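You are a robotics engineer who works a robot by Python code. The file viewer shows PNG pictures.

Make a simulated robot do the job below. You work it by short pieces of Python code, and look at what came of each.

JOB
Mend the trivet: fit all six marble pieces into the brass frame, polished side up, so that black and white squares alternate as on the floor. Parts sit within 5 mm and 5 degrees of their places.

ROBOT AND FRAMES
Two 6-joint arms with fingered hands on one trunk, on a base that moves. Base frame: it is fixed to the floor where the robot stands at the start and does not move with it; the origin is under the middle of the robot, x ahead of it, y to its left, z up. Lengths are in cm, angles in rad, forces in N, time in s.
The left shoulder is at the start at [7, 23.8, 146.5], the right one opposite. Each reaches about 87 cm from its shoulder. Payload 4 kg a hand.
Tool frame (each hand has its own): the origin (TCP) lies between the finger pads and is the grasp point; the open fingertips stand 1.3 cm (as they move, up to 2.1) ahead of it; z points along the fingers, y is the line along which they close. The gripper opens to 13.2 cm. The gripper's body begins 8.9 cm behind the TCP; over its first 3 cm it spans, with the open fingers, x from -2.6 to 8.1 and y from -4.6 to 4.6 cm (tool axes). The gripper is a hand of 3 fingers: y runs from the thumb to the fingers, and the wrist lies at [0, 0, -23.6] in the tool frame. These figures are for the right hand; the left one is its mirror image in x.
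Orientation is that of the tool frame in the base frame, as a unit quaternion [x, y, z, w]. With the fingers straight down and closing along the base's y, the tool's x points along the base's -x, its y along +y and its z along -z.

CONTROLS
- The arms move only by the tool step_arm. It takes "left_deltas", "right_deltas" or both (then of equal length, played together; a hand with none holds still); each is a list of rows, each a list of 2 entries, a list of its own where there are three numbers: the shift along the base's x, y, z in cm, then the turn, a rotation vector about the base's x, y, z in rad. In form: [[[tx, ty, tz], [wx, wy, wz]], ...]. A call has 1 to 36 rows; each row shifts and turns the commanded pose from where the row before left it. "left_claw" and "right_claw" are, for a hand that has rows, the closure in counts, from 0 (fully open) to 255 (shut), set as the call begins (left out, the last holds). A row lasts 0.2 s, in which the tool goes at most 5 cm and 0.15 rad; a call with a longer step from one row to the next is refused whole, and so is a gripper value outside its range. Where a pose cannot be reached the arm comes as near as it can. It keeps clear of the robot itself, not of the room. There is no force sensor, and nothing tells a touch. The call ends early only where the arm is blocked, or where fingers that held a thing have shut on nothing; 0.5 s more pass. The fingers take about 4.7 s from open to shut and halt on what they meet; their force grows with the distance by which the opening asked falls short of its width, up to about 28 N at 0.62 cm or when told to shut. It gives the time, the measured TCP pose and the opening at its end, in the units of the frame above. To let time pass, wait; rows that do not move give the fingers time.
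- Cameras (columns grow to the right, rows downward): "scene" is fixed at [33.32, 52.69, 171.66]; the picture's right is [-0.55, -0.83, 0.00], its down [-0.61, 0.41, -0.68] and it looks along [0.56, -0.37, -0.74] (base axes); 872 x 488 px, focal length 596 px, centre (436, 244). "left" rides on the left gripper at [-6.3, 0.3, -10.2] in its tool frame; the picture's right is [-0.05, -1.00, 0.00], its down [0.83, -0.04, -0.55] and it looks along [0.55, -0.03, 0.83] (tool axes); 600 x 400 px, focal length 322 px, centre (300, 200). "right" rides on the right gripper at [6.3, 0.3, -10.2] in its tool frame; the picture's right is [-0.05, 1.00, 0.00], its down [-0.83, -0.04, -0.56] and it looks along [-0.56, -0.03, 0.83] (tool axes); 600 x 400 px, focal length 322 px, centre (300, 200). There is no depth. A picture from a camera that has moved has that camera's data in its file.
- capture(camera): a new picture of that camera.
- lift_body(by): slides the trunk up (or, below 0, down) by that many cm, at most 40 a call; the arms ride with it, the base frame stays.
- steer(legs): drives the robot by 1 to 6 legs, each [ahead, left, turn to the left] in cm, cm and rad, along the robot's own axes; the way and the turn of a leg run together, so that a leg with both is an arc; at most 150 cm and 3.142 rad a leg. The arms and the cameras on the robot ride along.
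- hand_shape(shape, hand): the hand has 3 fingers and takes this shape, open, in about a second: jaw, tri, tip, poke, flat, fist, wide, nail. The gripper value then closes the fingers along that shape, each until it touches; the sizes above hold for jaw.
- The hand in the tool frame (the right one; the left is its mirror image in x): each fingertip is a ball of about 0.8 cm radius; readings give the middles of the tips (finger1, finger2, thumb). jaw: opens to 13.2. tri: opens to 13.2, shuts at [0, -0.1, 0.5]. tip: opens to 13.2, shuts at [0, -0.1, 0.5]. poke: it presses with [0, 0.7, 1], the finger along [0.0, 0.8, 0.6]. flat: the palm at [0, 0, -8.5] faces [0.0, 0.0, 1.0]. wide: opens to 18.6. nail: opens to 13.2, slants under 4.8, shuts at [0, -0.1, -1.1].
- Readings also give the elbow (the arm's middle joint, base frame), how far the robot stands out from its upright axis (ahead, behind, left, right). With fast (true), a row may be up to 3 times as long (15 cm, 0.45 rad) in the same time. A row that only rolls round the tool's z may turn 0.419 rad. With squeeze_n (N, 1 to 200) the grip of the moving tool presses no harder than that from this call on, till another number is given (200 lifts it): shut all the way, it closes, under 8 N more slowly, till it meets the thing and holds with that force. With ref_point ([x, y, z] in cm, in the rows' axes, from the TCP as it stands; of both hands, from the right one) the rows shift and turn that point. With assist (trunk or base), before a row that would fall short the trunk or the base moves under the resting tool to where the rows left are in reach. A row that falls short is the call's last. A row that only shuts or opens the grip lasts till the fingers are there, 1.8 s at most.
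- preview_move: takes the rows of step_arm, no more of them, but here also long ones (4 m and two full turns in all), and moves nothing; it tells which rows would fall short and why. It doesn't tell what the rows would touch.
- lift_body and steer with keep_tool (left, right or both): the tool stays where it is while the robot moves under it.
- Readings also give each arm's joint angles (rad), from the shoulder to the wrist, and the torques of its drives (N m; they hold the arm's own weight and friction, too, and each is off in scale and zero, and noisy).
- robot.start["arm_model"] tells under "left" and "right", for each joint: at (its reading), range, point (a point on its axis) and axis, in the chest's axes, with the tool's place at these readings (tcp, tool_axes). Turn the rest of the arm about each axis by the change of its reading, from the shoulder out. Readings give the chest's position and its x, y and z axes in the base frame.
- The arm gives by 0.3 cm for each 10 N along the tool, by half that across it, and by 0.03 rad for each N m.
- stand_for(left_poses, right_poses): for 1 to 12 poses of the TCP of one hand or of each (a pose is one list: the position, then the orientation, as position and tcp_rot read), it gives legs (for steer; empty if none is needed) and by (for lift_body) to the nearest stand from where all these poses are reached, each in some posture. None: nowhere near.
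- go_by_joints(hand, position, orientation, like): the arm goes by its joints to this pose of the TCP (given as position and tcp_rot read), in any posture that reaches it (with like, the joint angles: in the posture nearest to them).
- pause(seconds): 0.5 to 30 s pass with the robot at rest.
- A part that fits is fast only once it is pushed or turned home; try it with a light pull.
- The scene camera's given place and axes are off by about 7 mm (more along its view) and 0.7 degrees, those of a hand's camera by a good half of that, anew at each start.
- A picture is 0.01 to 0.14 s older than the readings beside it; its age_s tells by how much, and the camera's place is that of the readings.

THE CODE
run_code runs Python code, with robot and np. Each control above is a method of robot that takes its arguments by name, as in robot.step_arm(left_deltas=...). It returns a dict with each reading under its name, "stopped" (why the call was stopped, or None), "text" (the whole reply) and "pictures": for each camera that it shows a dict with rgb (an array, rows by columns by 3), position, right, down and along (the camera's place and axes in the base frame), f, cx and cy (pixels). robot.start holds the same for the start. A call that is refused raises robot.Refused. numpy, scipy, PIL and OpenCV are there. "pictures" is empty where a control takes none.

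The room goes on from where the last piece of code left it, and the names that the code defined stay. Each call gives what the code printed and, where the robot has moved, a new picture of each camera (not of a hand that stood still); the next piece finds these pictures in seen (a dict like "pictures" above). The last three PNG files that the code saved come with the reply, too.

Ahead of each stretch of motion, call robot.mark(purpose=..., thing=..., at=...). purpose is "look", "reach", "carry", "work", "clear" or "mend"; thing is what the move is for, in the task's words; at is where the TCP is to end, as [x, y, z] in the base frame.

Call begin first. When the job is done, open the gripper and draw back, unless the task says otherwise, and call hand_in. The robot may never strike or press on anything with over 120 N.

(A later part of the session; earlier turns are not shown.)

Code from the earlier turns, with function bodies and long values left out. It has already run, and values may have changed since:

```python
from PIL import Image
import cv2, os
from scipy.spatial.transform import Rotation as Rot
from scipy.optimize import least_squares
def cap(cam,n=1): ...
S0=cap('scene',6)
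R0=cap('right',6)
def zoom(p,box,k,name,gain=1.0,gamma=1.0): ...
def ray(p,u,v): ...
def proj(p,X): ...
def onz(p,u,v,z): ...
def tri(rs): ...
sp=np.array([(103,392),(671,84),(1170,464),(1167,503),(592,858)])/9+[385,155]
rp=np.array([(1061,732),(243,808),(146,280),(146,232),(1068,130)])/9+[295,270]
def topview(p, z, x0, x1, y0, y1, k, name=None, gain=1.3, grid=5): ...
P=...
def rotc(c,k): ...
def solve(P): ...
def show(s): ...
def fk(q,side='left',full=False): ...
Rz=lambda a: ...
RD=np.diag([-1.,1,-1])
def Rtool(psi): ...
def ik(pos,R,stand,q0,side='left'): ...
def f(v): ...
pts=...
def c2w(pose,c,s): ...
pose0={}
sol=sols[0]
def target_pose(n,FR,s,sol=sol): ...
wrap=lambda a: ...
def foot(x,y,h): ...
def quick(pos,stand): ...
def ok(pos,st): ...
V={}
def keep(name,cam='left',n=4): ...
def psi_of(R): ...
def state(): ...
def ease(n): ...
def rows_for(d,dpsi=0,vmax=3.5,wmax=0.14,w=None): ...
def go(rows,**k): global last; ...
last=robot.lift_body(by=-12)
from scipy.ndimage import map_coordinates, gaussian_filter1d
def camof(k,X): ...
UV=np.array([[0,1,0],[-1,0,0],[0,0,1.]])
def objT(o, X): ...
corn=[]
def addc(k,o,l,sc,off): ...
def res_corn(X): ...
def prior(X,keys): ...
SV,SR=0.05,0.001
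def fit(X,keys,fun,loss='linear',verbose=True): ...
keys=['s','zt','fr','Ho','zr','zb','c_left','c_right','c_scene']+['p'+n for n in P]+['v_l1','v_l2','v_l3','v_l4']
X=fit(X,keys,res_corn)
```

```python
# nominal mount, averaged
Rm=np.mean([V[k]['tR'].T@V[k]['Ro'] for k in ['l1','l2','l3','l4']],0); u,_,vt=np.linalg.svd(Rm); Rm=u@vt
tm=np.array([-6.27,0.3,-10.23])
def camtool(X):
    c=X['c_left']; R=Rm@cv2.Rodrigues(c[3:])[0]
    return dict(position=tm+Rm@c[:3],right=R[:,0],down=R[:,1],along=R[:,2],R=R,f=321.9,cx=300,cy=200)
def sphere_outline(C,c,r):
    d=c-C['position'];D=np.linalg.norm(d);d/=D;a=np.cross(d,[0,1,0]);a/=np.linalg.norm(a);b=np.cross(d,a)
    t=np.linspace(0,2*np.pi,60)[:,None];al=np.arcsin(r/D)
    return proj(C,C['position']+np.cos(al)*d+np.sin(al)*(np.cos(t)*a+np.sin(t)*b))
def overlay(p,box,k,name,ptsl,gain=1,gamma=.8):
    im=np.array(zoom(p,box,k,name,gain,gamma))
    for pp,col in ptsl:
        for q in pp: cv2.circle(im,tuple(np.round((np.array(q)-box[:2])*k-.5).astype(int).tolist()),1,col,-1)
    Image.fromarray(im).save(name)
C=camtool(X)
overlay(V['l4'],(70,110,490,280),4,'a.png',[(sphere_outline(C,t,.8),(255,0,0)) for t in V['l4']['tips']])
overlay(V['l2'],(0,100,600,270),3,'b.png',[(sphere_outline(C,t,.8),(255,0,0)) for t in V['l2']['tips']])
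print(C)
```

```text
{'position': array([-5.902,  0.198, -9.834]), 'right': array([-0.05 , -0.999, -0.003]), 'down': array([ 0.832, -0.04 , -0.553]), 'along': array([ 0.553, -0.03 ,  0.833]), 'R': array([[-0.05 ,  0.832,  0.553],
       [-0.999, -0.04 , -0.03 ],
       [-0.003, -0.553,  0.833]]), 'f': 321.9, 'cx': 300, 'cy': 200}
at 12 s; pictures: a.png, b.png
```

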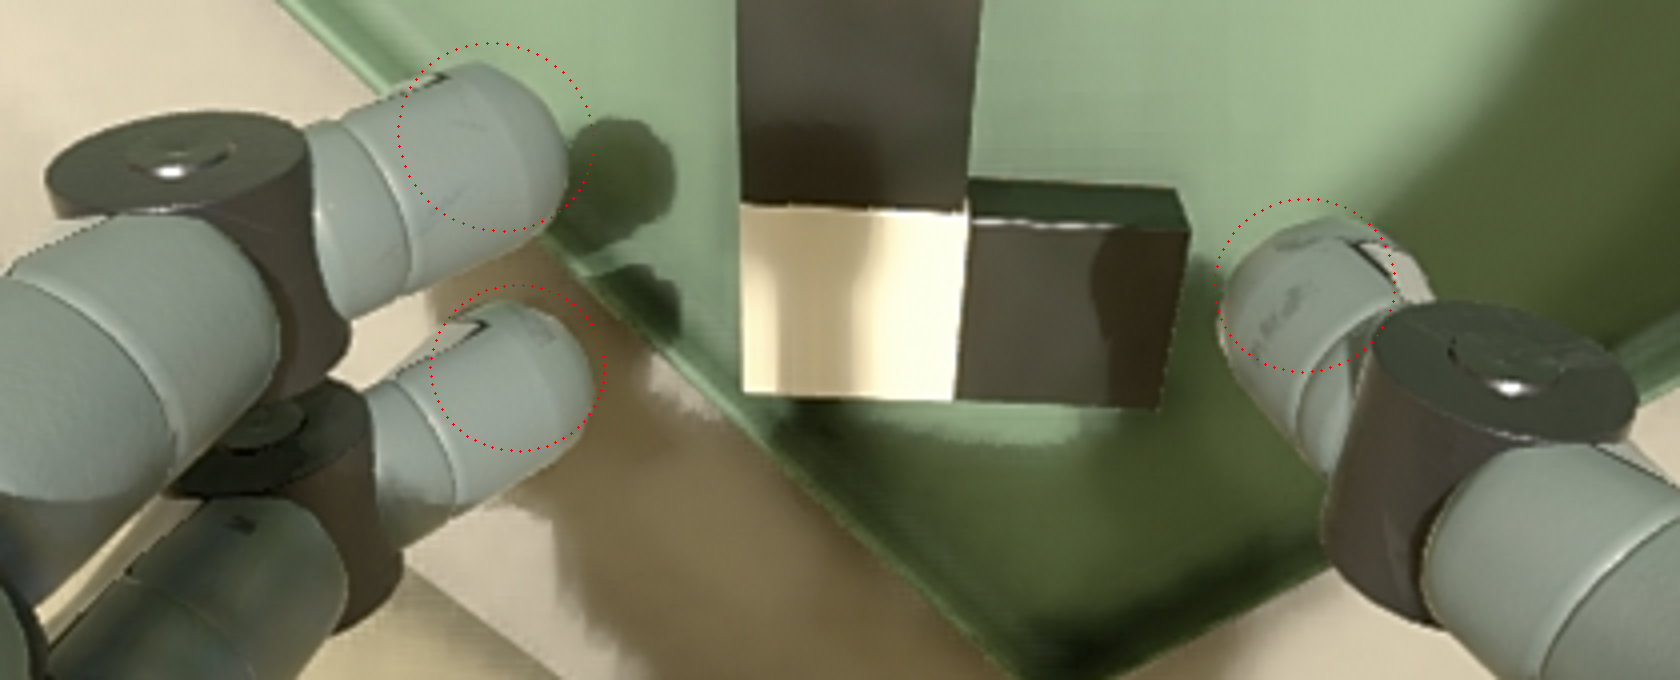

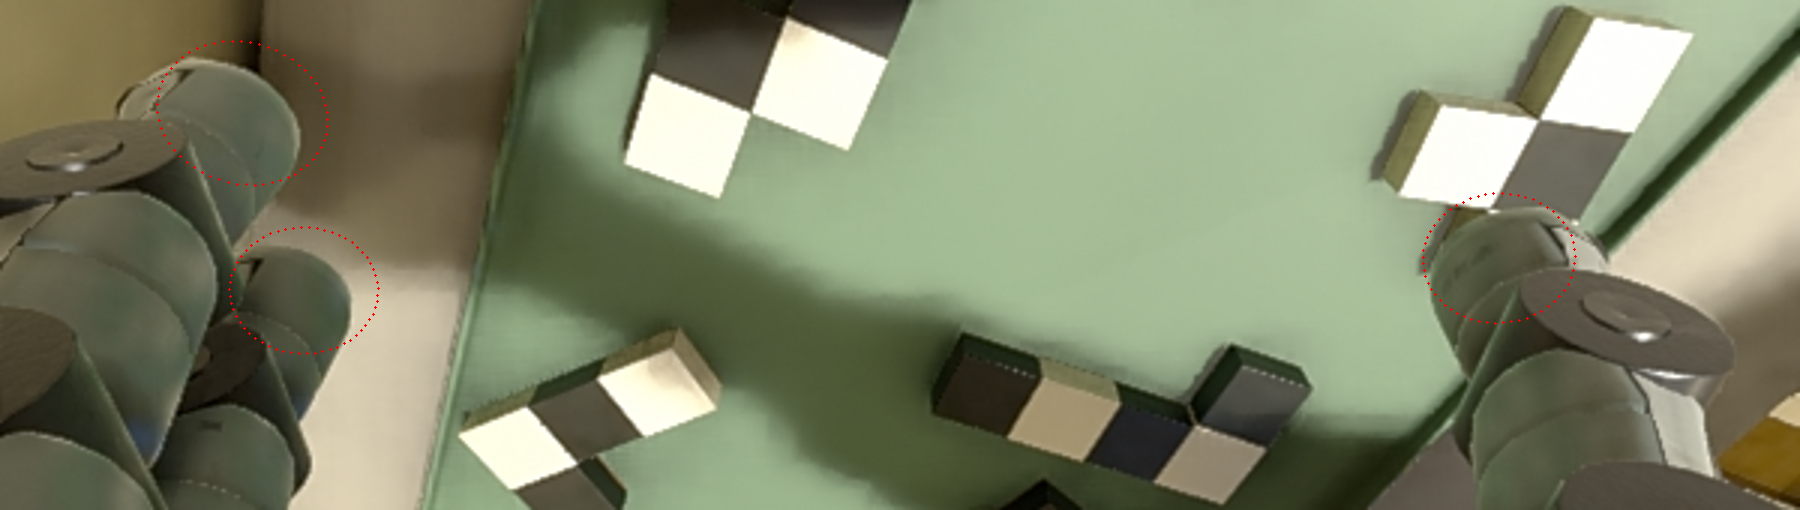

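```python
tipobs=[]
def addtip(k,i,l,sc,off): tipobs.append((V[k]['tips'][i],i,np.array(l)/sc+off))
addtip('l4',0,[(482,62),(520,76),(550,107),(568,158),(560,198),(538,227)],4,[70,110])
addtip('l4',1,[(512,301),(550,312),(578,343),(591,385),(583,420),(560,446)],4,[70,110])
addtip('l4',2,[(1335,217),(1290,226),(1250,253),(1224,292),(1220,335)],4,[70,110])
addtip('l2',0,[(200,57),(245,68),(283,97),(301,138),(290,175)],3,[0,100])
addtip('l2',1,[(275,248),(315,257),(343,283),(351,315)],3,[0,100])
addtip('l2',2,[(1535,207),(1485,213),(1447,240),(1429,280),(1433,310)],3,[0,100])
X['rt']=np.array([.8,.8])
def res_tip(X):
    C=camtool(X); r=[]
    for c,i,pp in tipobs:
        d=np.c_[(pp-[300,200])/321.9,np.ones(len(pp))]@C['R'].T; d/=np.linalg.norm(d,axis=1)[:,None]
        r.append(np.linalg.norm(np.cross(d,c-C['position']),axis=1)-X['rt'][int(i==2)])
    return np.r_[np.concatenate(r)/0.08,(X['rt']-.8)/.05]
X=fit(X,keys+['rt'],lambda Y:np.r_[res_corn(Y),res_tip(Y)])
print(res_tip(X)*.08,camtool(X)['position'])
```

```text
rms 0.912195552124605 277
  s [3.1671] +- [0.008]
  zt [86.9935] +- [0.097]
  fr [107.0098  -0.4787   6.0015] +- [0.078 0.083 0.155]
  Ho [8.7909] +- [0.031]
  zr [86.7425] +- [0.119]
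  zb [85.4665] +- [0.123]
  c_left [ 0.1432 -0.1359  0.8883  0.0024  0.0024  0.003 ] +- [0.04  0.033 0.068 0.001 0.002 0.002]
  c_right [-0.0399 -0.0476 -0.099   0.0084  0.0055 -0.0006] +- [0.208 0.21  0.255 0.003 0.003 0.003]
  c_scene [-0.289   0.16    0.1785  0.0086 -0.0005 -0.0022] +- [0.228 0.26  0.243 0.002 0.002 0.002]
  pA [109.4833  50.7588 -39.6921] +- [0.049 0.059 0.15 ]
  pB [104.4396  35.5872   1.1061] +- [0.041 0.044 0.148]
  pC [96.1052 22.2911 15.8201] +- [0.057 0.047 0.296]
  pD [84.7643 40.4299  3.3061] +- [0.073 0.076 0.255]
  pE [81.0057 28.2524 16.0096] +- [0.085 0.07  0.247]
  pF [ 83.6717  51.9371 -20.5155] +- [0.08  0.094 0.325]
  v_l1 [-0.0176 -0.0104  0.0059  0.0004 -0.0002 -0.0001] +- [0.044 0.044 0.039 0.001 0.001 0.001]
  v_l2 [ 0.0379  0.0201  0.0233  0.0005  0.0006 -0.0009] +- [0.036 0.037 0.036 0.001 0.001 0.001]
  v_l3 [-0.0018 -0.0256 -0.0271 -0.0004  0.0002  0.0003] +- [0.038 0.039 0.044 0.001 0.001 0.001]
  v_l4 [-0.0176  0.0142 -0.0011 -0.0001  0.0003  0.0006] +- [0.037 0.038 0.039 0.001 0.001 0.001]
  rt [0.7704 0.8103] +- [0.029 0.031]
[ 0.019  0.003 -0.032 -0.038 -0.034 -0.026  0.093  0.106  0.066  0.047  0.018 -0.033  0.038 -0.045 -0.088 -0.054 -0.002 -0.006 -0.049 -0.053 -0.004
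  0.037 -0.022 -0.051 -0.066 -0.049  0.046  0.002 -0.01   0.043  0.096 -0.047  0.016] [-5.897  0.138 -9.416]
at 12 s; pictures: none, as the robot has not moved
```

```python
X['fs']=np.array([1.0]); X['bias']=np.array([0.0])
def camof(k,X):
    p=V[k]; c=X['c_'+p['cam']]
    if 'Ro' not in p:
        u,_,vt=np.linalg.svd(np.array([p['right'],p['down'],p['along']]).T); p['Ro']=u@vt
    R=p['Ro']; pos=p['position']+R@c[:3]; R=R@cv2.Rodrigues(c[3:])[0]
    if 'v_'+k in X: e=X['v_'+k]; pos=pos+e[:3]; R=cv2.Rodrigues(e[3:])[0]@R
    return dict(position=pos,right=R[:,0],down=R[:,1],along=R[:,2],R=R,f=p['f']*(X['fs'][0] if p['cam']=='left' else 1),cx=p['cx'],cy=p['cy'],avg=p['avg'])
def toolof(k,X,C=None):
    C=C or camof(k,X); M=camtool(X); R=C['R']@M['R'].T; return R,C['position']-R@M['position']
def objT(o,X,k=None,C=None):
    q=X[o]
    if o[:2]=='fr': return Rz_(q[2])@UV,np.array([q[0],q[1],0])
    if o[0]=='p': return Rz_(q[2])@UV,np.array([q[0],q[1],X['zt'][0]])
    if o[0]=='f': return Rz_(q[2])@UV,np.array([q[0],q[1],X['zf'][0]+X['T'][0]])
    Rl=cv2.Rodrigues(np.radians([q[4],q[5],0.]))[0]@Rz_(q[2])@UV; tl=np.array([q[0],q[1],q[3]])
    if o[0]=='w': return Rl,tl
    if o[0]=='h':   # held: given in the hand's upright frame (base axes at psi=0)
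        R,t=toolof(k,X,C); R=R@RD; return R@Rl,t+R@tl
def Rz_(d):
    c,s_=np.cos(np.radians(d)),np.sin(np.radians(d)); return np.array([[c,-s_,0],[s_,c,0],[0,0,1]])
DIM=['s','g','T','Ho','Hi','zr','zf','zb']
def dims(X): return np.array([X[k][0] for k in DIM])
def lin(**k):
    M=np.zeros((3,8))
    for a,b in k.items(): M[:,DIM.index(a)]=b
    return M
def piece_model(n):
    c=P[n]; E=[]; B=[]
    for (u,v) in c:
        B.append((lin(s=[u-.5,v-.5,0],g=[(u-1,v) not in c,(u,v-1) not in c,0],T=[0,0,-1]),lin(s=[u+.5,v+.5,0],g=[-((u+1,v) not in c),-((u,v+1) not in c),0])))
        for d in [(1,0),(0,1),(-1,0),(0,-1)]:
            d3=np.array([*d,0.]); t3=np.array([-d[1],d[0],0.]); m=np.array([u,v,0])+d3/2
            if (u+d[0],v+d[1]) in c:
                if sum(d)>0: E.append((lin(s=m-t3/2),lin(s=m+t3/2),'in'))
            else:
                E.append((lin(s=m-t3/2,g=-d3),lin(s=m+t3/2,g=-d3),'top'))
                E.append((lin(s=m-t3/2,g=-d3,T=[0,0,-1]),lin(s=m+t3/2,g=-d3,T=[0,0,-1]),'bot'))
    return E,B
def frame_model():
    E=[];B=[];Z=[0,0,1]
    for d in [(1,0),(0,1),(-1,0),(0,-1)]:
        d3=np.array([*d,0.]); t3=np.array([-d[1],d[0],0.])
        B.append((lin(Hi=d3,Ho=-t3,zb=Z),lin(Ho=d3+t3,zr=Z)))
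        for H,z in [('Ho','zr'),('Ho','zb'),('Hi','zr'),('Hi','zf')]:
            for a in np.arange(-1,.9,.4): E.append((lin(**{H:d3+t3*a,z:Z}),lin(**{H:d3+t3*(a+.4),z:Z}),H+z))
    return E,B
MOD={n:piece_model(n) for n in P}; MOD['r']=frame_model()
def polymask(polys,dil=4):
    m=np.zeros((400,600),np.uint8)
    for q in polys: cv2.fillPoly(m,[np.array(q,np.int32)],1)
    return cv2.dilate(m,np.ones((2*dil+1,)*2,np.uint8))
MOPEN=polymask([[(0,142),(40,130),(62,118),(90,126),(101,146),(85,182),(115,192),(116,210),(100,260),(88,320),(102,400),(0,400)],[(476,195),(484,175),(510,168),(535,182),(578,210),(580,258),(600,265),(600,400),(476,400),(492,285),(484,240)]])
MMID=polymask([[(0,198),(45,195),(85,165),(82,148),(110,137),(150,140),(190,125),(210,140),(210,162),(175,185),(200,184),(218,205),(165,255),(105,320),(115,400),(0,400)],[(375,185),(385,168),(408,163),(430,185),(475,195),(480,222),(520,253),(600,262),(600,400),(472,400),(485,315),(405,255)]])
MR=polymask([[(475,140),(495,120),(525,125),(570,150),(575,195),(600,200),(600,400),(455,400),(478,290),(460,195),(488,178)],[(0,265),(28,210),(85,168),(120,185),(108,260),(125,400),(0,400)]])
def measure(k,X,w=3.0,minsep=2.5,thr=4,skip=()):
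    p=V[k]; C=camof(k,X); D=dims(X); objs=p['objs']; img=255*(p['avg']/255)**p.get('gam',1.0); H,W=img.shape[:2]
    TT={o:objT(o,X,k,C) for o in objs}; ts=np.linspace(.12,.88,14); cand=[]
    for o in objs:
        R,t=TT[o]
        for i,(a,b,ty) in enumerate(MOD[o[1]][0]):
            A=R@(a@D)+t;B=R@(b@D)+t; Q=A+ts[:,None]*(B-A)
            if ((Q-C['position'])@C['along']).min()<2: continue
            uv=proj(C,Q); vis=(uv[:,0]>w+2)&(uv[:,0]<W-w-2)&(uv[:,1]>w+2)&(uv[:,1]<H-w-2)
            if not vis.any(): continue
            if p.get('mask') is not None: vis&=p['mask'][np.clip(uv[:,1].astype(int),0,H-1),np.clip(uv[:,0].astype(int),0,W-1)]==0
            for o2 in objs:
                R2,t2=TT[o2]; q=(Q-t2)@R2; dd=R2.T@(C['position']-t2)-q; dd[np.abs(dd)<1e-9]=1e-9
                for lo,hi in MOD[o2[1]][1]:
                    l,h=np.minimum(lo@D,hi@D)+.002,np.maximum(lo@D,hi@D)-.002
                    t0=(l-q)/dd;t1=(h-q)/dd; tn=np.minimum(t0,t1).max(1); tf=np.maximum(t0,t1).min(1)
                    vis&=~((tn<tf)&(tf>0))
            if vis.any():
                tg=uv[-1]-uv[0];L=np.linalg.norm(tg);tg/=L; cand.append((o,i,ty,uv[vis],tg,L/13))
    obs=[]
    for j,(o,i,ty,uv,tg,sp_) in enumerate(cand):
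        if ty in skip or o in p.get('nouse',()) or (o,ty) in p.get('skip',()) or (o,i) in p.get('skip',()): continue
        nn=np.array([-tg[1],tg[0]]); lo=np.full(len(uv),-w); hi=-lo; good=np.ones(len(uv),bool)
        for j2,c2 in enumerate(cand):
            if j2==j: continue
            dl=c2[3][None]-uv[:,None]; near=np.abs(dl@tg)<max(1.0,c2[5]*(2.3 if abs(c2[4]@tg)>.9 and not(c2[0]==o and c2[2]==ty) else .6)); dn=np.where(near,dl@nn,99)
            good&=np.abs(dn).min(1)>minsep
            hi=np.minimum(hi,np.where(dn>0,dn,99).min(1)/2); lo=np.maximum(lo,np.where(dn<0,dn,-99).max(1)/2)
        if good.sum()<4: continue
        uv,lo,hi=uv[good],lo[good],hi[good]; off=np.arange(-w-2,w+2.01,.125)
        prof=0
        for a in(-.33,0,.33):
            q=uv[:,None]+a*sp_*tg+off[None,:,None]*nn-.5
            prof=prof+np.stack([map_coordinates(img[...,c],[q[...,1],q[...,0]],order=1,mode='nearest') for c in range(3)],-1)/3
        gr=gaussian_filter1d(prof,4.5,axis=1,order=1,mode='nearest')*8; g=np.linalg.norm(gr,axis=2)/1.73
        m=(off[None]>=lo[:,None])&(off[None]<=hi[:,None]); jj=np.argmax(g*m,1); ii=np.arange(len(uv)); jj=np.clip(jj,1,len(off)-2)
        okk=(g[ii,jj]>thr)&(g[ii,jj]>=g[ii,jj-1])&(g[ii,jj]>=g[ii,jj+1])
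        if okk.sum()<4: continue
        d=off[jj][okk]; uv=uv[okk]; sg=np.sign(gr[ii,jj].sum(1))[okk]; inl=np.abs(d-np.median(d))<.9
        if inl.sum()<4 or inl.mean()<.6: continue
        d=d[inl];uv=uv[inl]; a=(uv-uv.mean(0))@tg; co=np.polyfit(a,d,1); rs=np.std(d-np.polyval(co,a))
        if rs>.4: continue
        e=np.array([-1,1])*a.std(); pp=uv.mean(0)+e[:,None]*tg+np.polyval(co,e)[:,None]*nn
        obs.append((k,o,i,pp,np.sqrt(len(d)/14)/.3*(.6 if ty in('bot','Hozb') else 1),nn*sg[inl].mean(),uv+d[:,None]*nn,ty))
    p['obs']=obs; p['cand']=cand
    p['pk']={}
    for o in objs:
        l=[b for b in obs if b[1]==o]
        if l: p['pk'][o]=(np.array([MOD[o[1]][0][b[2]][0] for b in l]),np.array([MOD[o[1]][0][b[2]][1] for b in l]),np.array([b[3] for b in l]),np.array([b[4] for b in l]),np.array([b[5] for b in l]))
    return obs
def res_edge(X,views,raw=False):
    D=dims(X); r=[np.zeros(0)]
    for k in views:
        C=camof(k,X)
        for o,(a,b,pp,wt,br) in V[k]['pk'].items():
            R,t=objT(o,X,k,C); A=proj(C,(a@D)@R.T+t);B=proj(C,(b@D)@R.T+t); tg=B-A; nn=np.c_[-tg[:,1],tg[:,0]]/np.linalg.norm(tg,axis=1)[:,None]
            e=((pp+X['bias'][0]*br[:,None]-A[:,None])*nn[:,None]).sum(-1); r.append((e if raw else e*wt[:,None]).ravel())
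    return np.concatenate(r)
def showfit(k,box,sc,name,gain=1,gamma=.7):
    p=V[k]; overlay(p,np.array(box),sc,name,[(c[3],(255,0,0)) for c in p['cand']]+[(b[6],(0,255,255)) for b in p['obs']],gain,gamma)
allobj=['fr']+['p'+n for n in P]
views=['s0','r0','r1','r4','l1','l2','l3','l4']
for k in views: V[k]['objs']=allobj if k[0]!='r' else ['fr']
for k,m in dict(l1=MOPEN,l2=MOPEN,l3=MMID,l4=MMID,r0=MR,r1=MR,r4=MR).items(): V[k]['mask']=m
views=['s0','r0','l1','l2','l3','l4']
X['zf']=X['zr']-.6
def zoom(p,box,k,name,gain=1.0,gamma=1.0):
    a=p['avg'] if 'avg' in p else p['rgb'].astype(float)
    a=np.clip(255*(a*gain/255)**gamma,0,255).astype(np.uint8)
    im=Image.fromarray(a).crop(tuple(int(b) for b in box)); im=im.resize((int(im.width*k),int(im.height*k)),Image.BICUBIC); im.save(name); return im
keys2=keys+['rt','g','T','Hi','zf','bias']
import time;t0=time.time()
for it in range(2):
    for k in views: measure(k,X,w=2.5)
    X=fit(X,keys2,lambda Y:np.r_[res_edge(Y,views),res_tip(Y)],loss='c',verbose=it==1)
for k in views: print(k,len(V[k]['obs']),np.std(res_edge(X,[k],True)))
print(time.time()-t0)
showfit('l1',(0,0,600,330),2.5,'a.png');showfit('l2',(120,0,600,340),3,'b.png');showfit('s0',(180,150,540,450),4,'c.png')
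```

```text
rms 0.5597628917815236 733
  s [3.2042] +- [0.008]
  zt [87.0703] +- [0.095]
  fr [106.9972  -0.5063   6.076 ] +- [0.071 0.078 0.115]
  Ho [8.7769] +- [0.026]
  zr [86.8803] +- [0.107]
  zb [85.4046] +- [0.113]
  c_left [ 0.161  -0.1508  0.855   0.0011  0.0017  0.0028] +- [0.037 0.033 0.07  0.001 0.001 0.002]
  c_right [ 0.2037 -0.1402  0.1213  0.0051  0.002   0.0009] +- [0.194 0.215 0.198 0.004 0.003 0.003]
  c_scene [-0.3226 -0.1191  0.0761  0.0069 -0.0002 -0.0036] +- [0.173 0.177 0.221 0.001 0.002 0.001]
  pA [109.5238  50.784  -39.9893] +- [0.047 0.057 0.13 ]
  pB [104.407   35.6539   1.314 ] +- [0.038 0.04  0.136]
  pC [96.0779 22.2803 15.761 ] +- [0.053 0.044 0.203]
  pD [84.726  40.4339  3.129 ] +- [0.066 0.07  0.158]
  pE [81.0088 28.2447 16.2604] +- [0.077 0.066 0.171]
  pF [ 83.6639  51.9595 -20.2471] +- [0.072 0.088 0.221]
  v_l1 [-0.0079 -0.0091  0.031   0.     -0.0001 -0.0003] +- [0.043 0.043 0.035 0.001 0.001 0.001]
  v_l2 [0.0406 0.0062 0.0099 0.0007 0.0001 0.0005] +- [0.033 0.034 0.033 0.001 0.001 0.001]
  v_l3 [-0.0181 -0.042  -0.03   -0.0006  0.0003  0.    ] +- [0.037 0.038 0.042 0.001 0.001 0.001]
  v_l4 [-0.0154  0.037  -0.0077  0.0002  0.0003 -0.0002] +- [0.036 0.037 0.036 0.001 0.001 0.001]
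  rt [0.7674 0.8039] +- [0.03  0.031]
  g [0.052] +- [0.003]
  T [1.3702] +- [0.015]
  Hi [8.167] +- [0.025]
  zf [85.9767] +- [0.11]
  bias [0.1387] +- [0.017]
s0 124 0.4230033166098253
r0 17 0.10393627080209716
l1 67 0.18498703012932738
l2 94 0.3845518066305657
l3 13 0.18828557856431072
l4 14 0.13235813260768511
4.223885774612427
at 12 s; pictures: a.png, b.png, c.png
```

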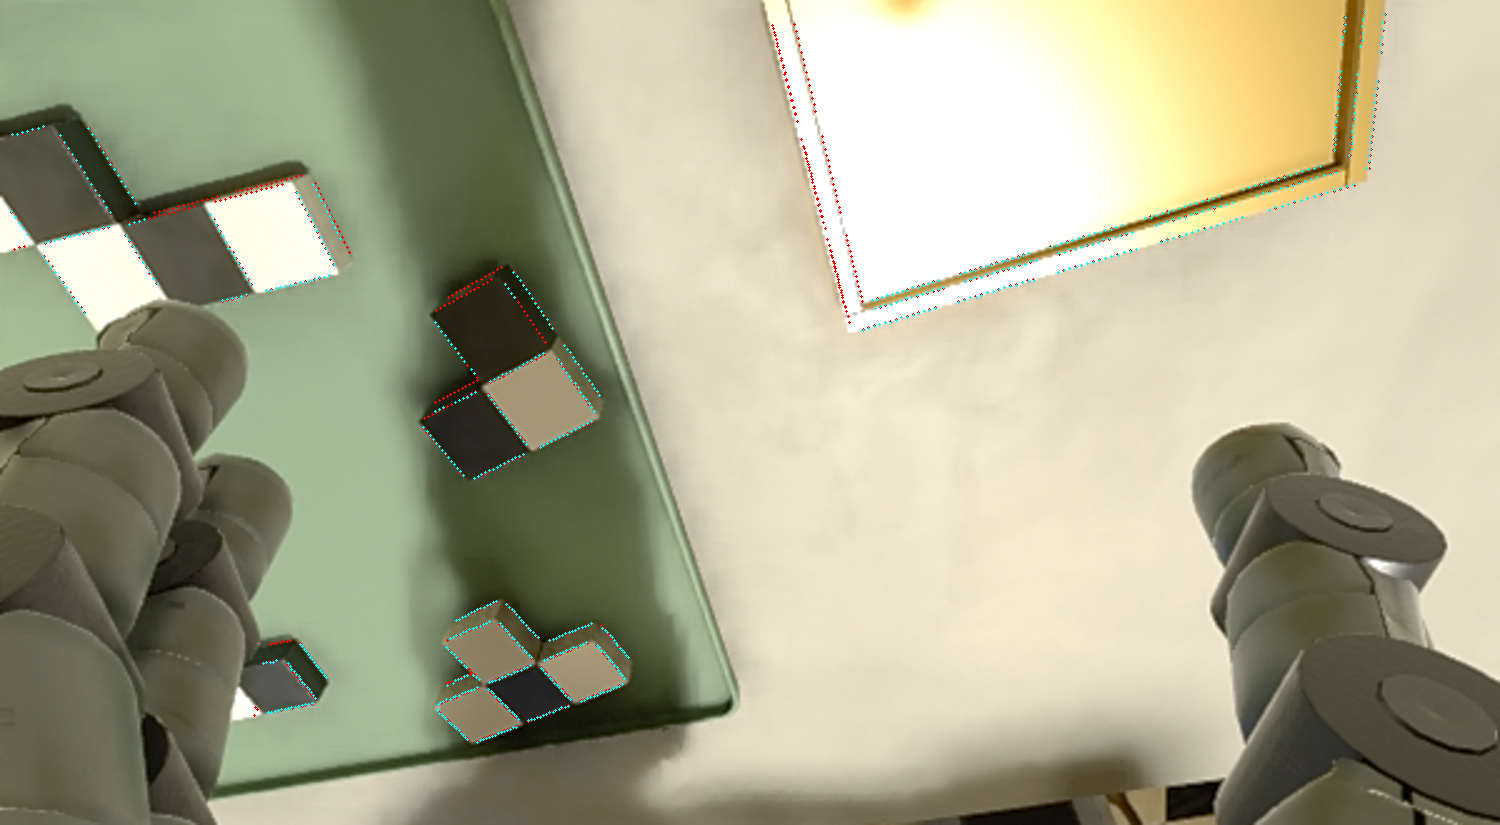

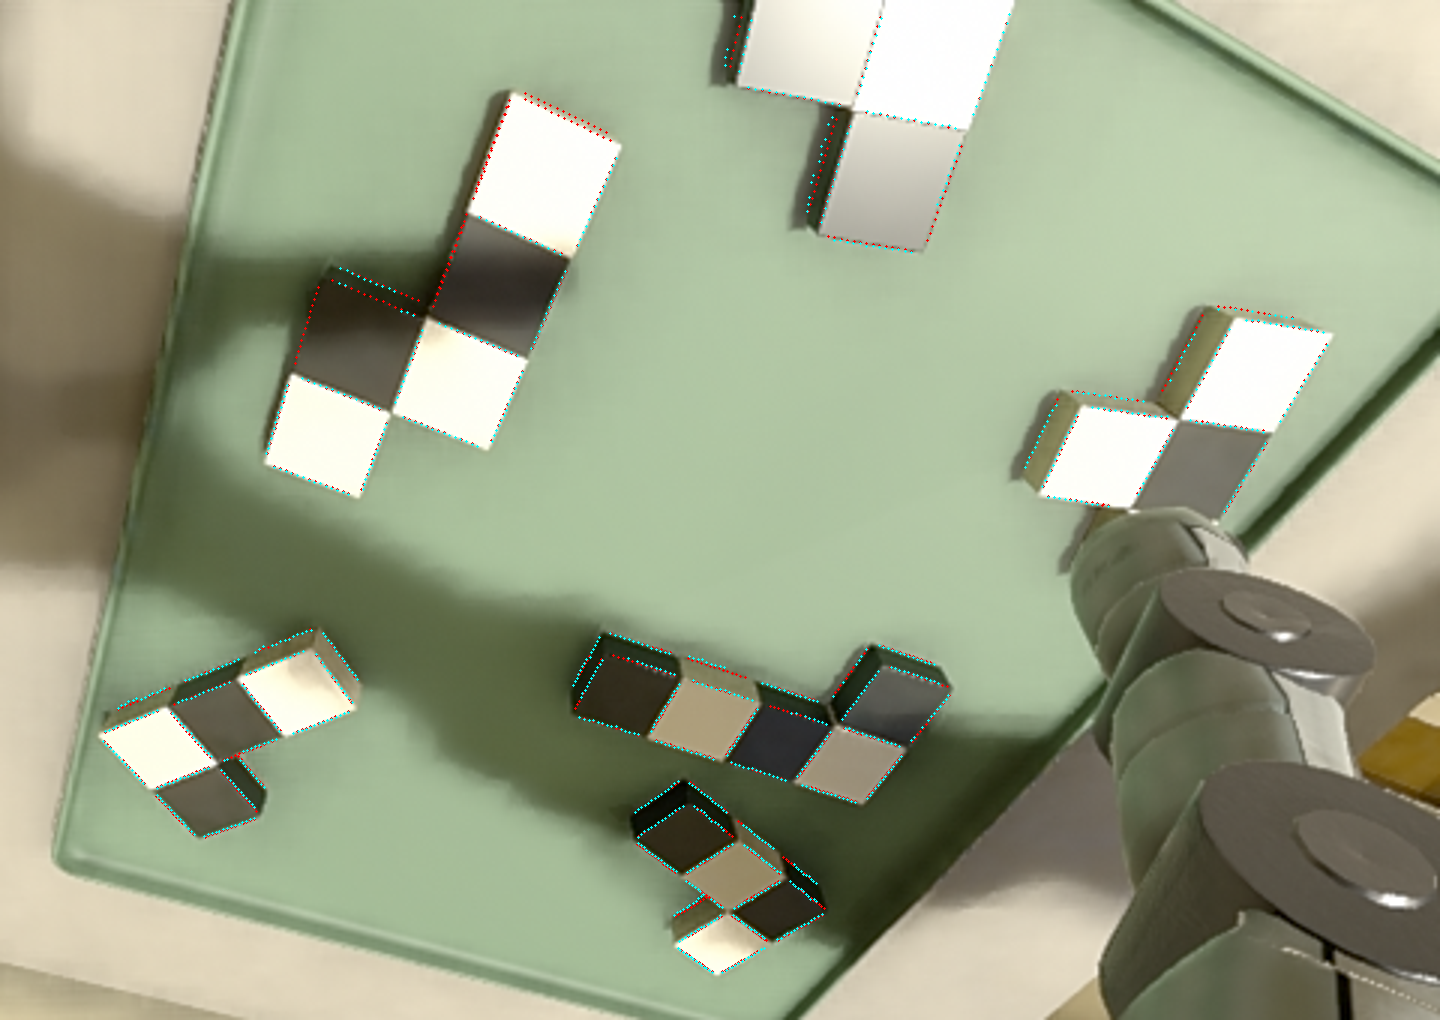

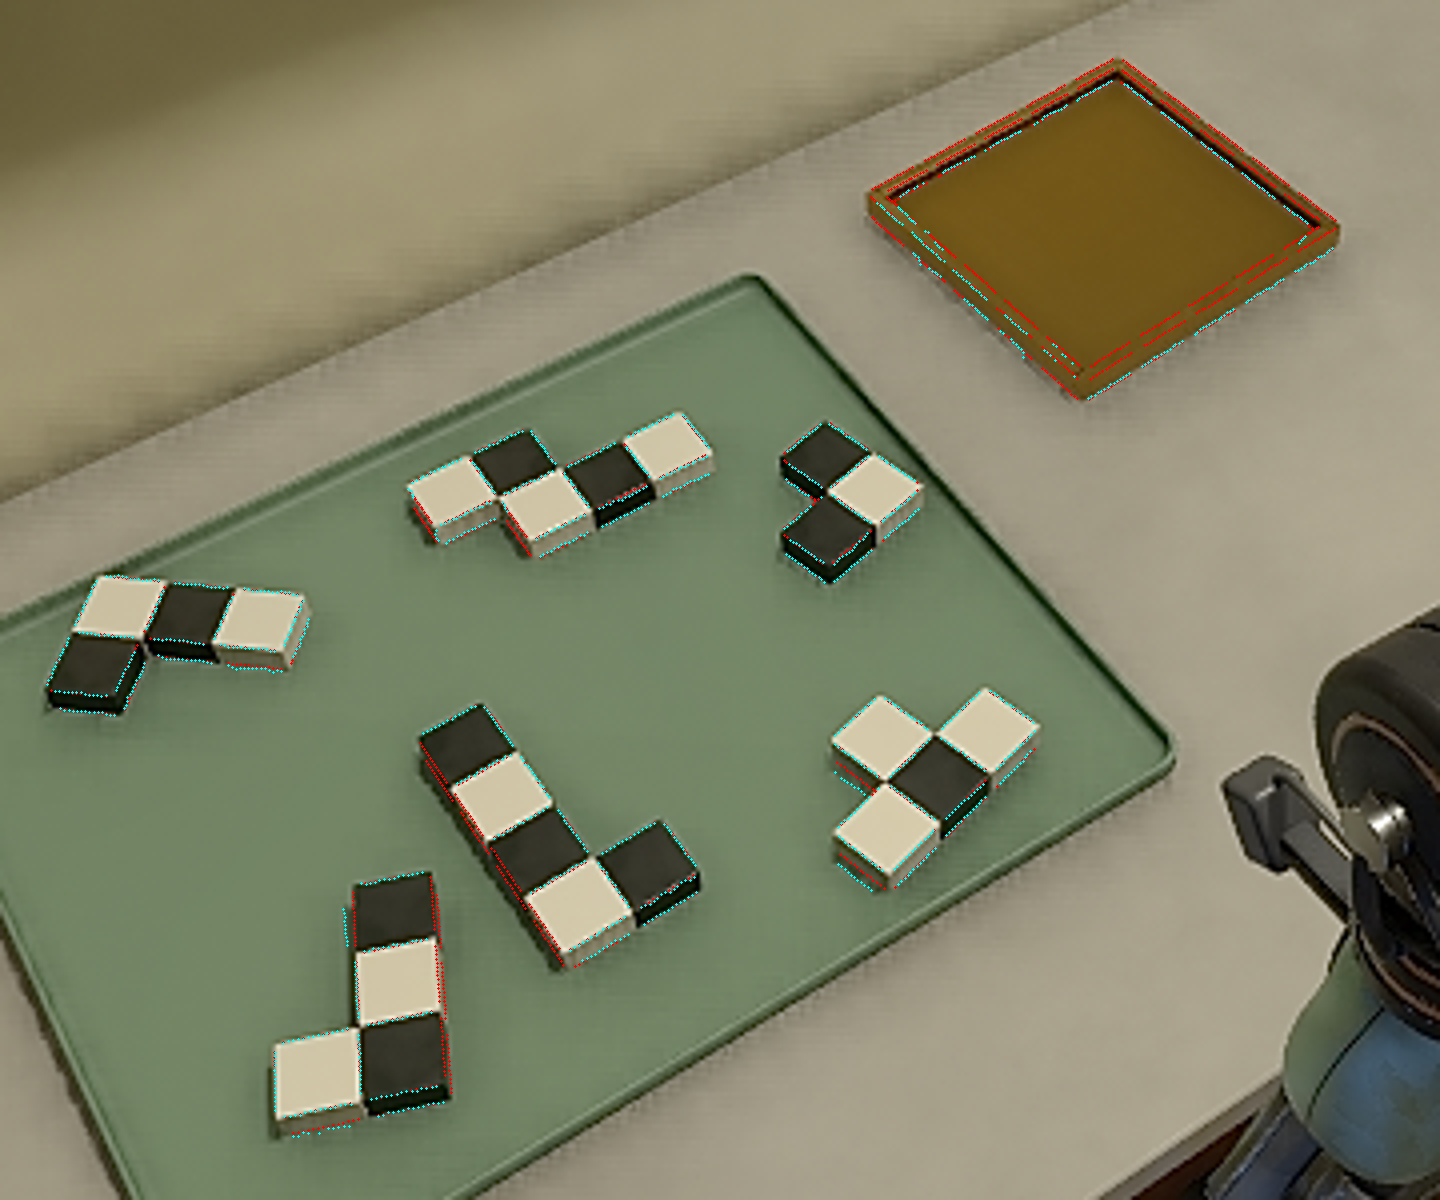

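```python
def claw(gap): return int(round(255*(1-gap/13.2)))
def tilt_fix(R): return np.cross(R[:,2],[0,0,-1])
def grasp_target(n,c,dpsi,depth=.3):
    return np.r_[c2w(X['p'+n],c,X['s'][0]),X['zt'][0]-depth+.52],X['p'+n][2]+dpsi
R,t=toolof('l4',X); print(t,psi_of(R),R[:,2])
tg,ps=grasp_target('A',(1.02,0),-90); print(tg,ps)
robot.mark(purpose='reach',thing='marble piece (L with a white corner)',at=tg.tolist())
d=tg-t
rows=[[[d[0]*a,d[1]*a,d[2]*b],[0,0,np.radians(ps-psi_of(R))*a]] for a,b in zip([.3,.45,.25,0,0],[.12,.28,.3,.2,.1])]
go(rows,left_claw=claw(4.7))
def addview(k,objs,mask,fitkeys=(),ws=(6,3,2.5),n=3):
    global X,SV,SR
    p=keep(k,n=n) if k not in V else V[k]
    p['objs']=list(objs);p['mask']=mask;X['v_'+k]=np.zeros(6)
    for w in ws:
        measure(k,X,w=w); X=fit(X,['v_'+k]+list(fitkeys),lambda Y:res_edge(Y,[k]),loss='c',verbose=w==ws[-1])
    R,t=toolof(k,X); print('tool',t,'psi %.2f'%psi_of(R),R[:,2]); return R,t
keep('l5');
```

```text
[106.646  48.242  93.554] -129.55025146419874 [-0.005 -0.    -1.   ]
[107.423  48.28   87.29 ] -129.9893437508632
t 13.0 stop None pos [107.43, 48.1, 87.32] psi -130.20 z [-0.004 -0.002 -1.   ] gap 4.64 
 tips [[-1.17, 3.09, 0.55], [1.14, 3.09, 0.5], [-0.01, -3.15, 0.41]] 
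 q [0.578, 0.794, 0.0, 0.67, 0.648, -1.452, -1.049] tau [12.9, 11.1, -0.47, 5.31, 0.09, -0.13, -0.11] 
 chest [46.59, -4.04, 134.48] elbow [78.4, 35.41, 117.44]
at 13 s; pictures: scene, left
```

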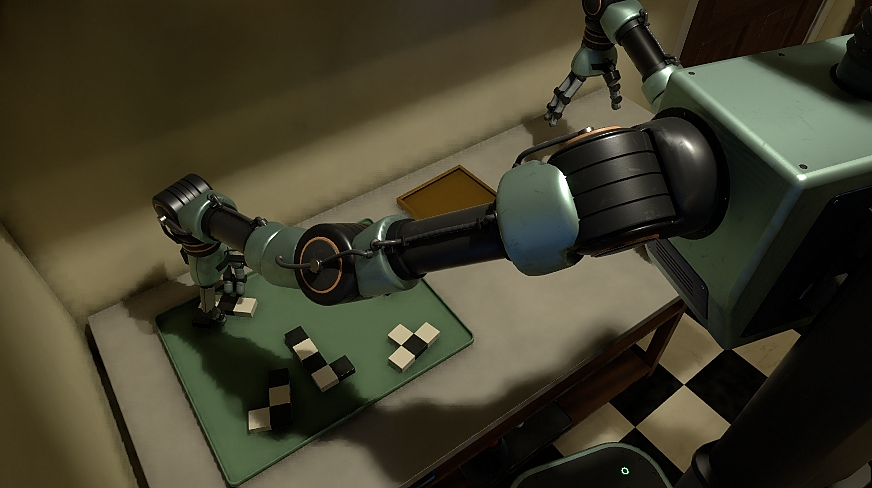

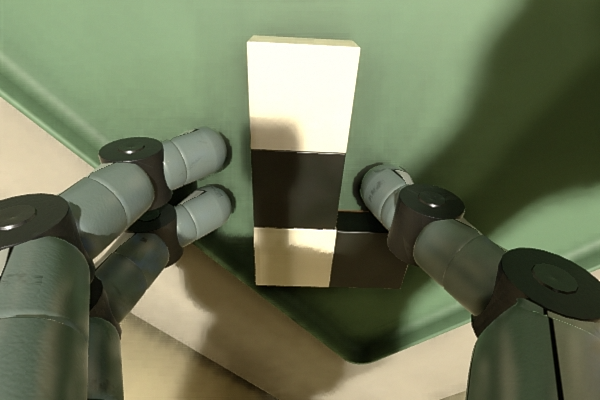

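```python
PL=np.array([(0,198),(45,195),(85,165),(82,148),(110,137),(150,140),(190,125),(210,140),(210,162),(175,185),(200,184),(218,205),(165,255),(105,320),(115,400),(0,400)])
PR=np.array([(375,185),(385,168),(408,163),(430,185),(475,195),(480,222),(520,253),(600,262),(600,400),(472,400),(485,315),(405,255)])
def fmask(tips=None):
    tips=np.array(last['left_fingertips'] if tips is None else tips)
    a=(3.64-tips[:2,1].mean())*29; b=(-3.69-tips[2,1])*28
    return polymask([PL+[a*f,0] for f in(1,)]+[PR+[b,0]]+[[(0,190),(70+a,190),(130+a,400),(0,400)],[(600,240),(505+b,245),(470+b,400),(600,400)]],dil=6)
R,t=addview('l5',allobj,fmask())
print('tip depth under top',X['zt'][0]-(t[2]-.5))
assert 0.2<X['zt'][0]-(t[2]-.5)<0.5
Z=[[0,0,0],[0,0,0]]
go([Z],left_claw=255,squeeze_n=16)
keep('l6');
```

```text
rms 0.9254887761497224 34
  v_l5 [-0.0272  0.1995 -0.0286  0.0003  0.0008 -0.0006] +- [0.01  0.01  0.012 0.001 0.001 0.001]
tool [107.435  48.167  87.211] psi -129.99 [-0.006 -0.002 -1.   ]
tip depth under top 0.3593389281506063
t 15.3 stop None pos [107.43, 48.11, 87.36] psi -130.20 z [-0.004 -0.002 -1.   ] gap 2.75 
 tips [[-1.24, 2.24, 0.48], [1.2, 2.19, 0.49], [0.02, -2.09, 0.33]] 
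 q [0.574, 0.796, 0.0, 0.677, 0.649, -1.454, -1.047] tau [13.28, 11.43, -0.51, 5.65, 0.06, -0.12, -0.13] 
 chest [46.59, -4.01, 134.48] elbow [78.65, 35.77, 117.31]
at 15 s; pictures: scene, left
```

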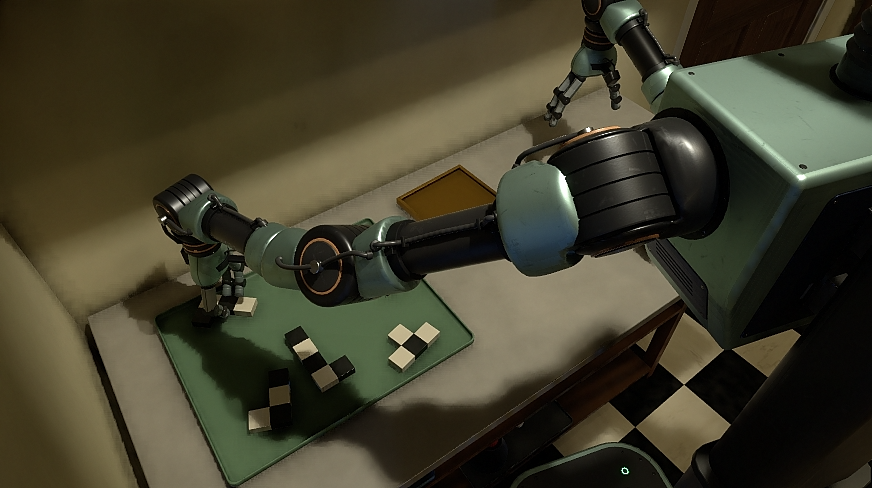

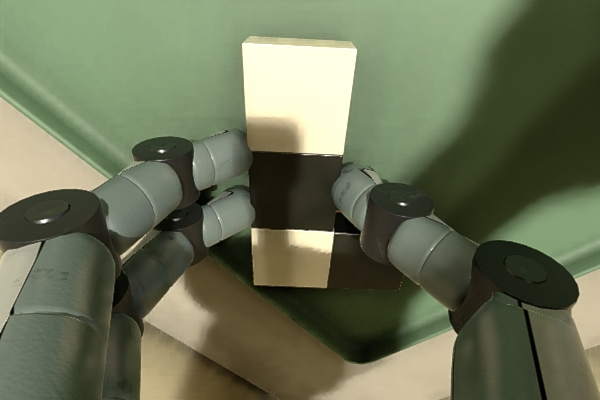

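```python
SV,SR=0.08,0.0015
def sm(t): t=np.clip(t,0,1); return t*t*(3-2*t)
def trap(t,a=.25):
    t=np.clip(t,0,1); v=1/(1-a)
    return np.where(t<a,v*t*t/2/a,np.where(t>1-a,1-v*(1-t)**2/2/a,v*(t-a/2)))
def arc_rows(d,dpsi,up,lead=2,tail=1,vmax=4.0,wmax=.135,nup=5,ndown=5):
    d=np.array(d,float); n=int(np.ceil(max(np.linalg.norm(d[:2])/vmax,abs(np.radians(dpsi))/wmax,3)/.75)); N=lead+n+tail; i=np.arange(N+1)
    f=trap((i-lead)/n); z=up*sm(i/nup)+(d[2]-up)*sm((i-N+ndown)/ndown)
    pos=np.c_[f*d[0],f*d[1],z]
    return [[a.tolist(),[0,0,float(b)]] for a,b in zip(np.diff(pos,axis=0),np.diff(f)*np.radians(dpsi))]
def held_from(n,k):
    R,t=toolof(k,X); R=R@RD; Ro,to=objT('p'+n,X); tl=R.T@(to-t); M=R.T@Ro@UV.T
    return np.array([tl[0],tl[1],np.degrees(np.arctan2(M[1,0],M[0,0])),tl[2],0,0])
X['hA']=held_from('A','l5'); print(X['hA'])
R,t=addview('l6',['hA'],fmask(),['hA'],ws=(8,4,2.5))
def goal(n,off):
    k,a,b=sol[n][:3]; s=X['s'][0]
    return np.r_[c2w(X['fr'],(a-2+off[0]/s,b-2+off[1]/s),s),X['fr'][2]+90*k]
def tool_for(n,gp,zbot):
    h=X['h'+n]; ps=gp[2]-h[2]; o=Rz_(ps)@[h[0],h[1],h[3]]
    return np.array([gp[0],gp[1],zbot+X['T'][0]])-o,ps
tg,ps=tool_for('A',goal('A',(0,0)),87.9); print(tg,ps)
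rows=arc_rows(tg-t,wrap(ps-psi_of(R)),4.5); print(len(rows))
pv=robot.preview_move(left_deltas=rows)['text']; print(pv)
assert pv.startswith('every')
robot.mark(purpose='carry',thing='marble piece (L with a white corner)',at=[tg[0],tg[1],88.2])
go(rows); keep('l7');
```

```text
[-3.348 -0.081 90.    -0.124  0.     0.   ]
rms 0.2449221917962695 24
  v_l6 [ 0.  0.  0. -0. -0. -0.] +- [0.08  0.08  0.08  0.001 0.001 0.001]
  hA [-3.3792  0.0078 90.1942 -0.0887 -0.3302 -0.0602] +- [0.006 0.006 0.065 0.01  0.61  0.157]
tool [107.467  47.968  87.275] psi -129.95 [-0.004 -0.002 -1.   ]
[113.03    3.182  89.359] -84.1181919521578
19
every row is in reach
left fingertips at the last pose, as now bent (base frame): [[115.2, 2.4, 88.9], [115.0, 4.8, 88.9], [110.8, 3.2, 89.1]]
t 20.2 stop None pos [113.01, 3.32, 89.41] psi -84.41 z [-0.004 -0.004 -1.   ] gap 2.78 
 tips [[-1.23, 2.09, 0.41], [1.2, 2.06, 0.49], [-0.06, -2.07, 0.39]] 
 q [0.75, 0.0, 0.0, 0.922, 0.005, -1.669, 0.347] tau [21.39, 1.24, -0.47, 6.77, 0.09, 0.0, -0.14] 
 chest [46.54, -4.26, 134.64] elbow [81.97, 11.28, 113.2]
at 20 s; pictures: scene, left
```

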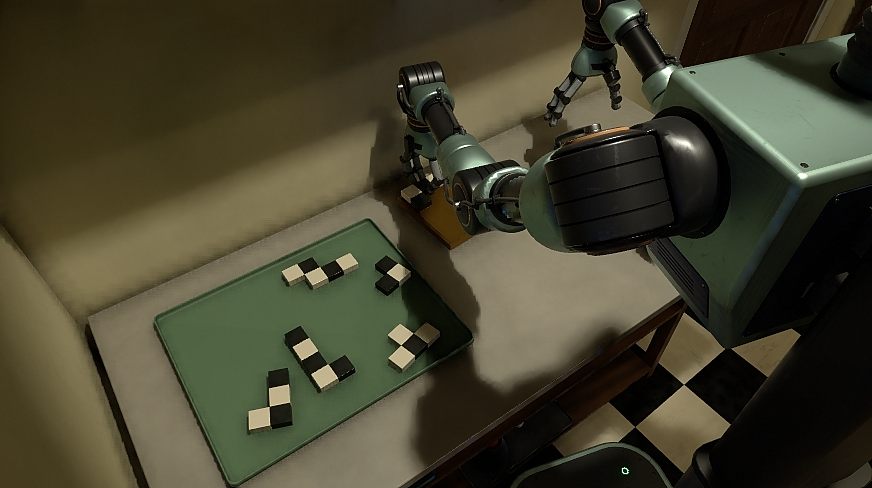

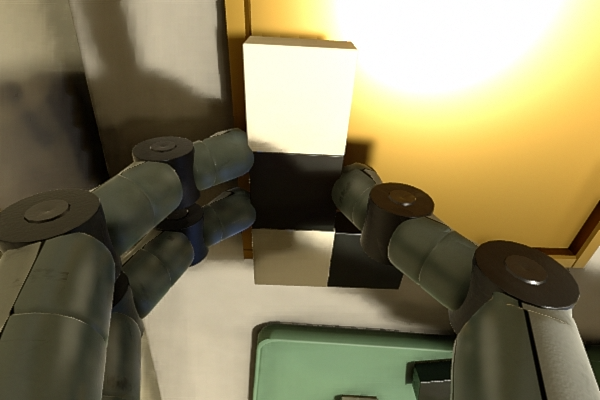

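```python
R,t=addview('l7',['hA','fr','pB','pC'],fmask(),['hA'],ws=(5,3,2.5))
views=['s0','r0','l1','l2','l3','l4','l5','l7']
base=['s','zt','fr','Ho','zr','zb','c_left','c_right','c_scene','rt','g','T','Hi','zf','bias']+['p'+n for n in P]
def bundle(extra,remeas=(),show=('s','g','T','fr','Ho','Hi','zr','zf','zb','zt','c_left')):
    global X
    for it in range(2):
        for k in remeas: measure(k,X,w=2.5)
        X=fit(X,base+list(extra)+['v_'+k for k in views if k[0]=='l'],lambda Y:np.r_[res_edge(Y,views),res_tip(Y)],loss='c',verbose=False)
    for k in list(show)+list(extra): print(k,np.array2string(X[k],precision=4),end='; ')
    print()
    print({k:round(float(np.std(res_edge(X,[k],True))),2) for k in views}); print('v',X['v_'+views[-1]])
bundle(['hA'],views)
showfit('l7',(150,0,600,400),3,'a.png'); zoom(V['l7'],(150,0,600,400),3,'b.png',1,.7);
```

```text
rms 0.6460092279333872 34
  v_l7 [-0.0648 -0.0123 -0.2257 -0.0005 -0.0008 -0.0003] +- [0.023 0.075 0.025 0.001 0.001 0.001]
  hA [-3.3826 -0.0101 90.1105 -0.1124 -0.1407 -0.7449] +- [0.006 0.006 0.07  0.011 0.269 0.155]
tool [113.05    3.237  89.231] psi -84.27 [-0.003 -0.006 -1.   ]
s [3.1988]; g [0.0538]; T [1.3658]; fr [107.0471  -0.4406   6.1326]; Ho [8.7537]; Hi [8.1438]; zr [87.0526]; zf [86.1572]; zb [85.4546]; zt [87.1384]; c_left [ 0.1631 -0.1422  0.8578  0.0021  0.0021  0.0025]; hA [-3.3634 -0.018  90.1288 -0.0973 -0.1479 -0.8203]; 
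{'s0': 0.46, 'r0': 0.1, 'l1': 0.18, 'l2': 0.39, 'l3': 0.19, 'l4': 0.12, 'l5': 0.21, 'l7': 0.14}
v [-0.017  0.006 -0.09  -0.    -0.    -0.   ]
at 20 s; pictures: a.png, b.png
```

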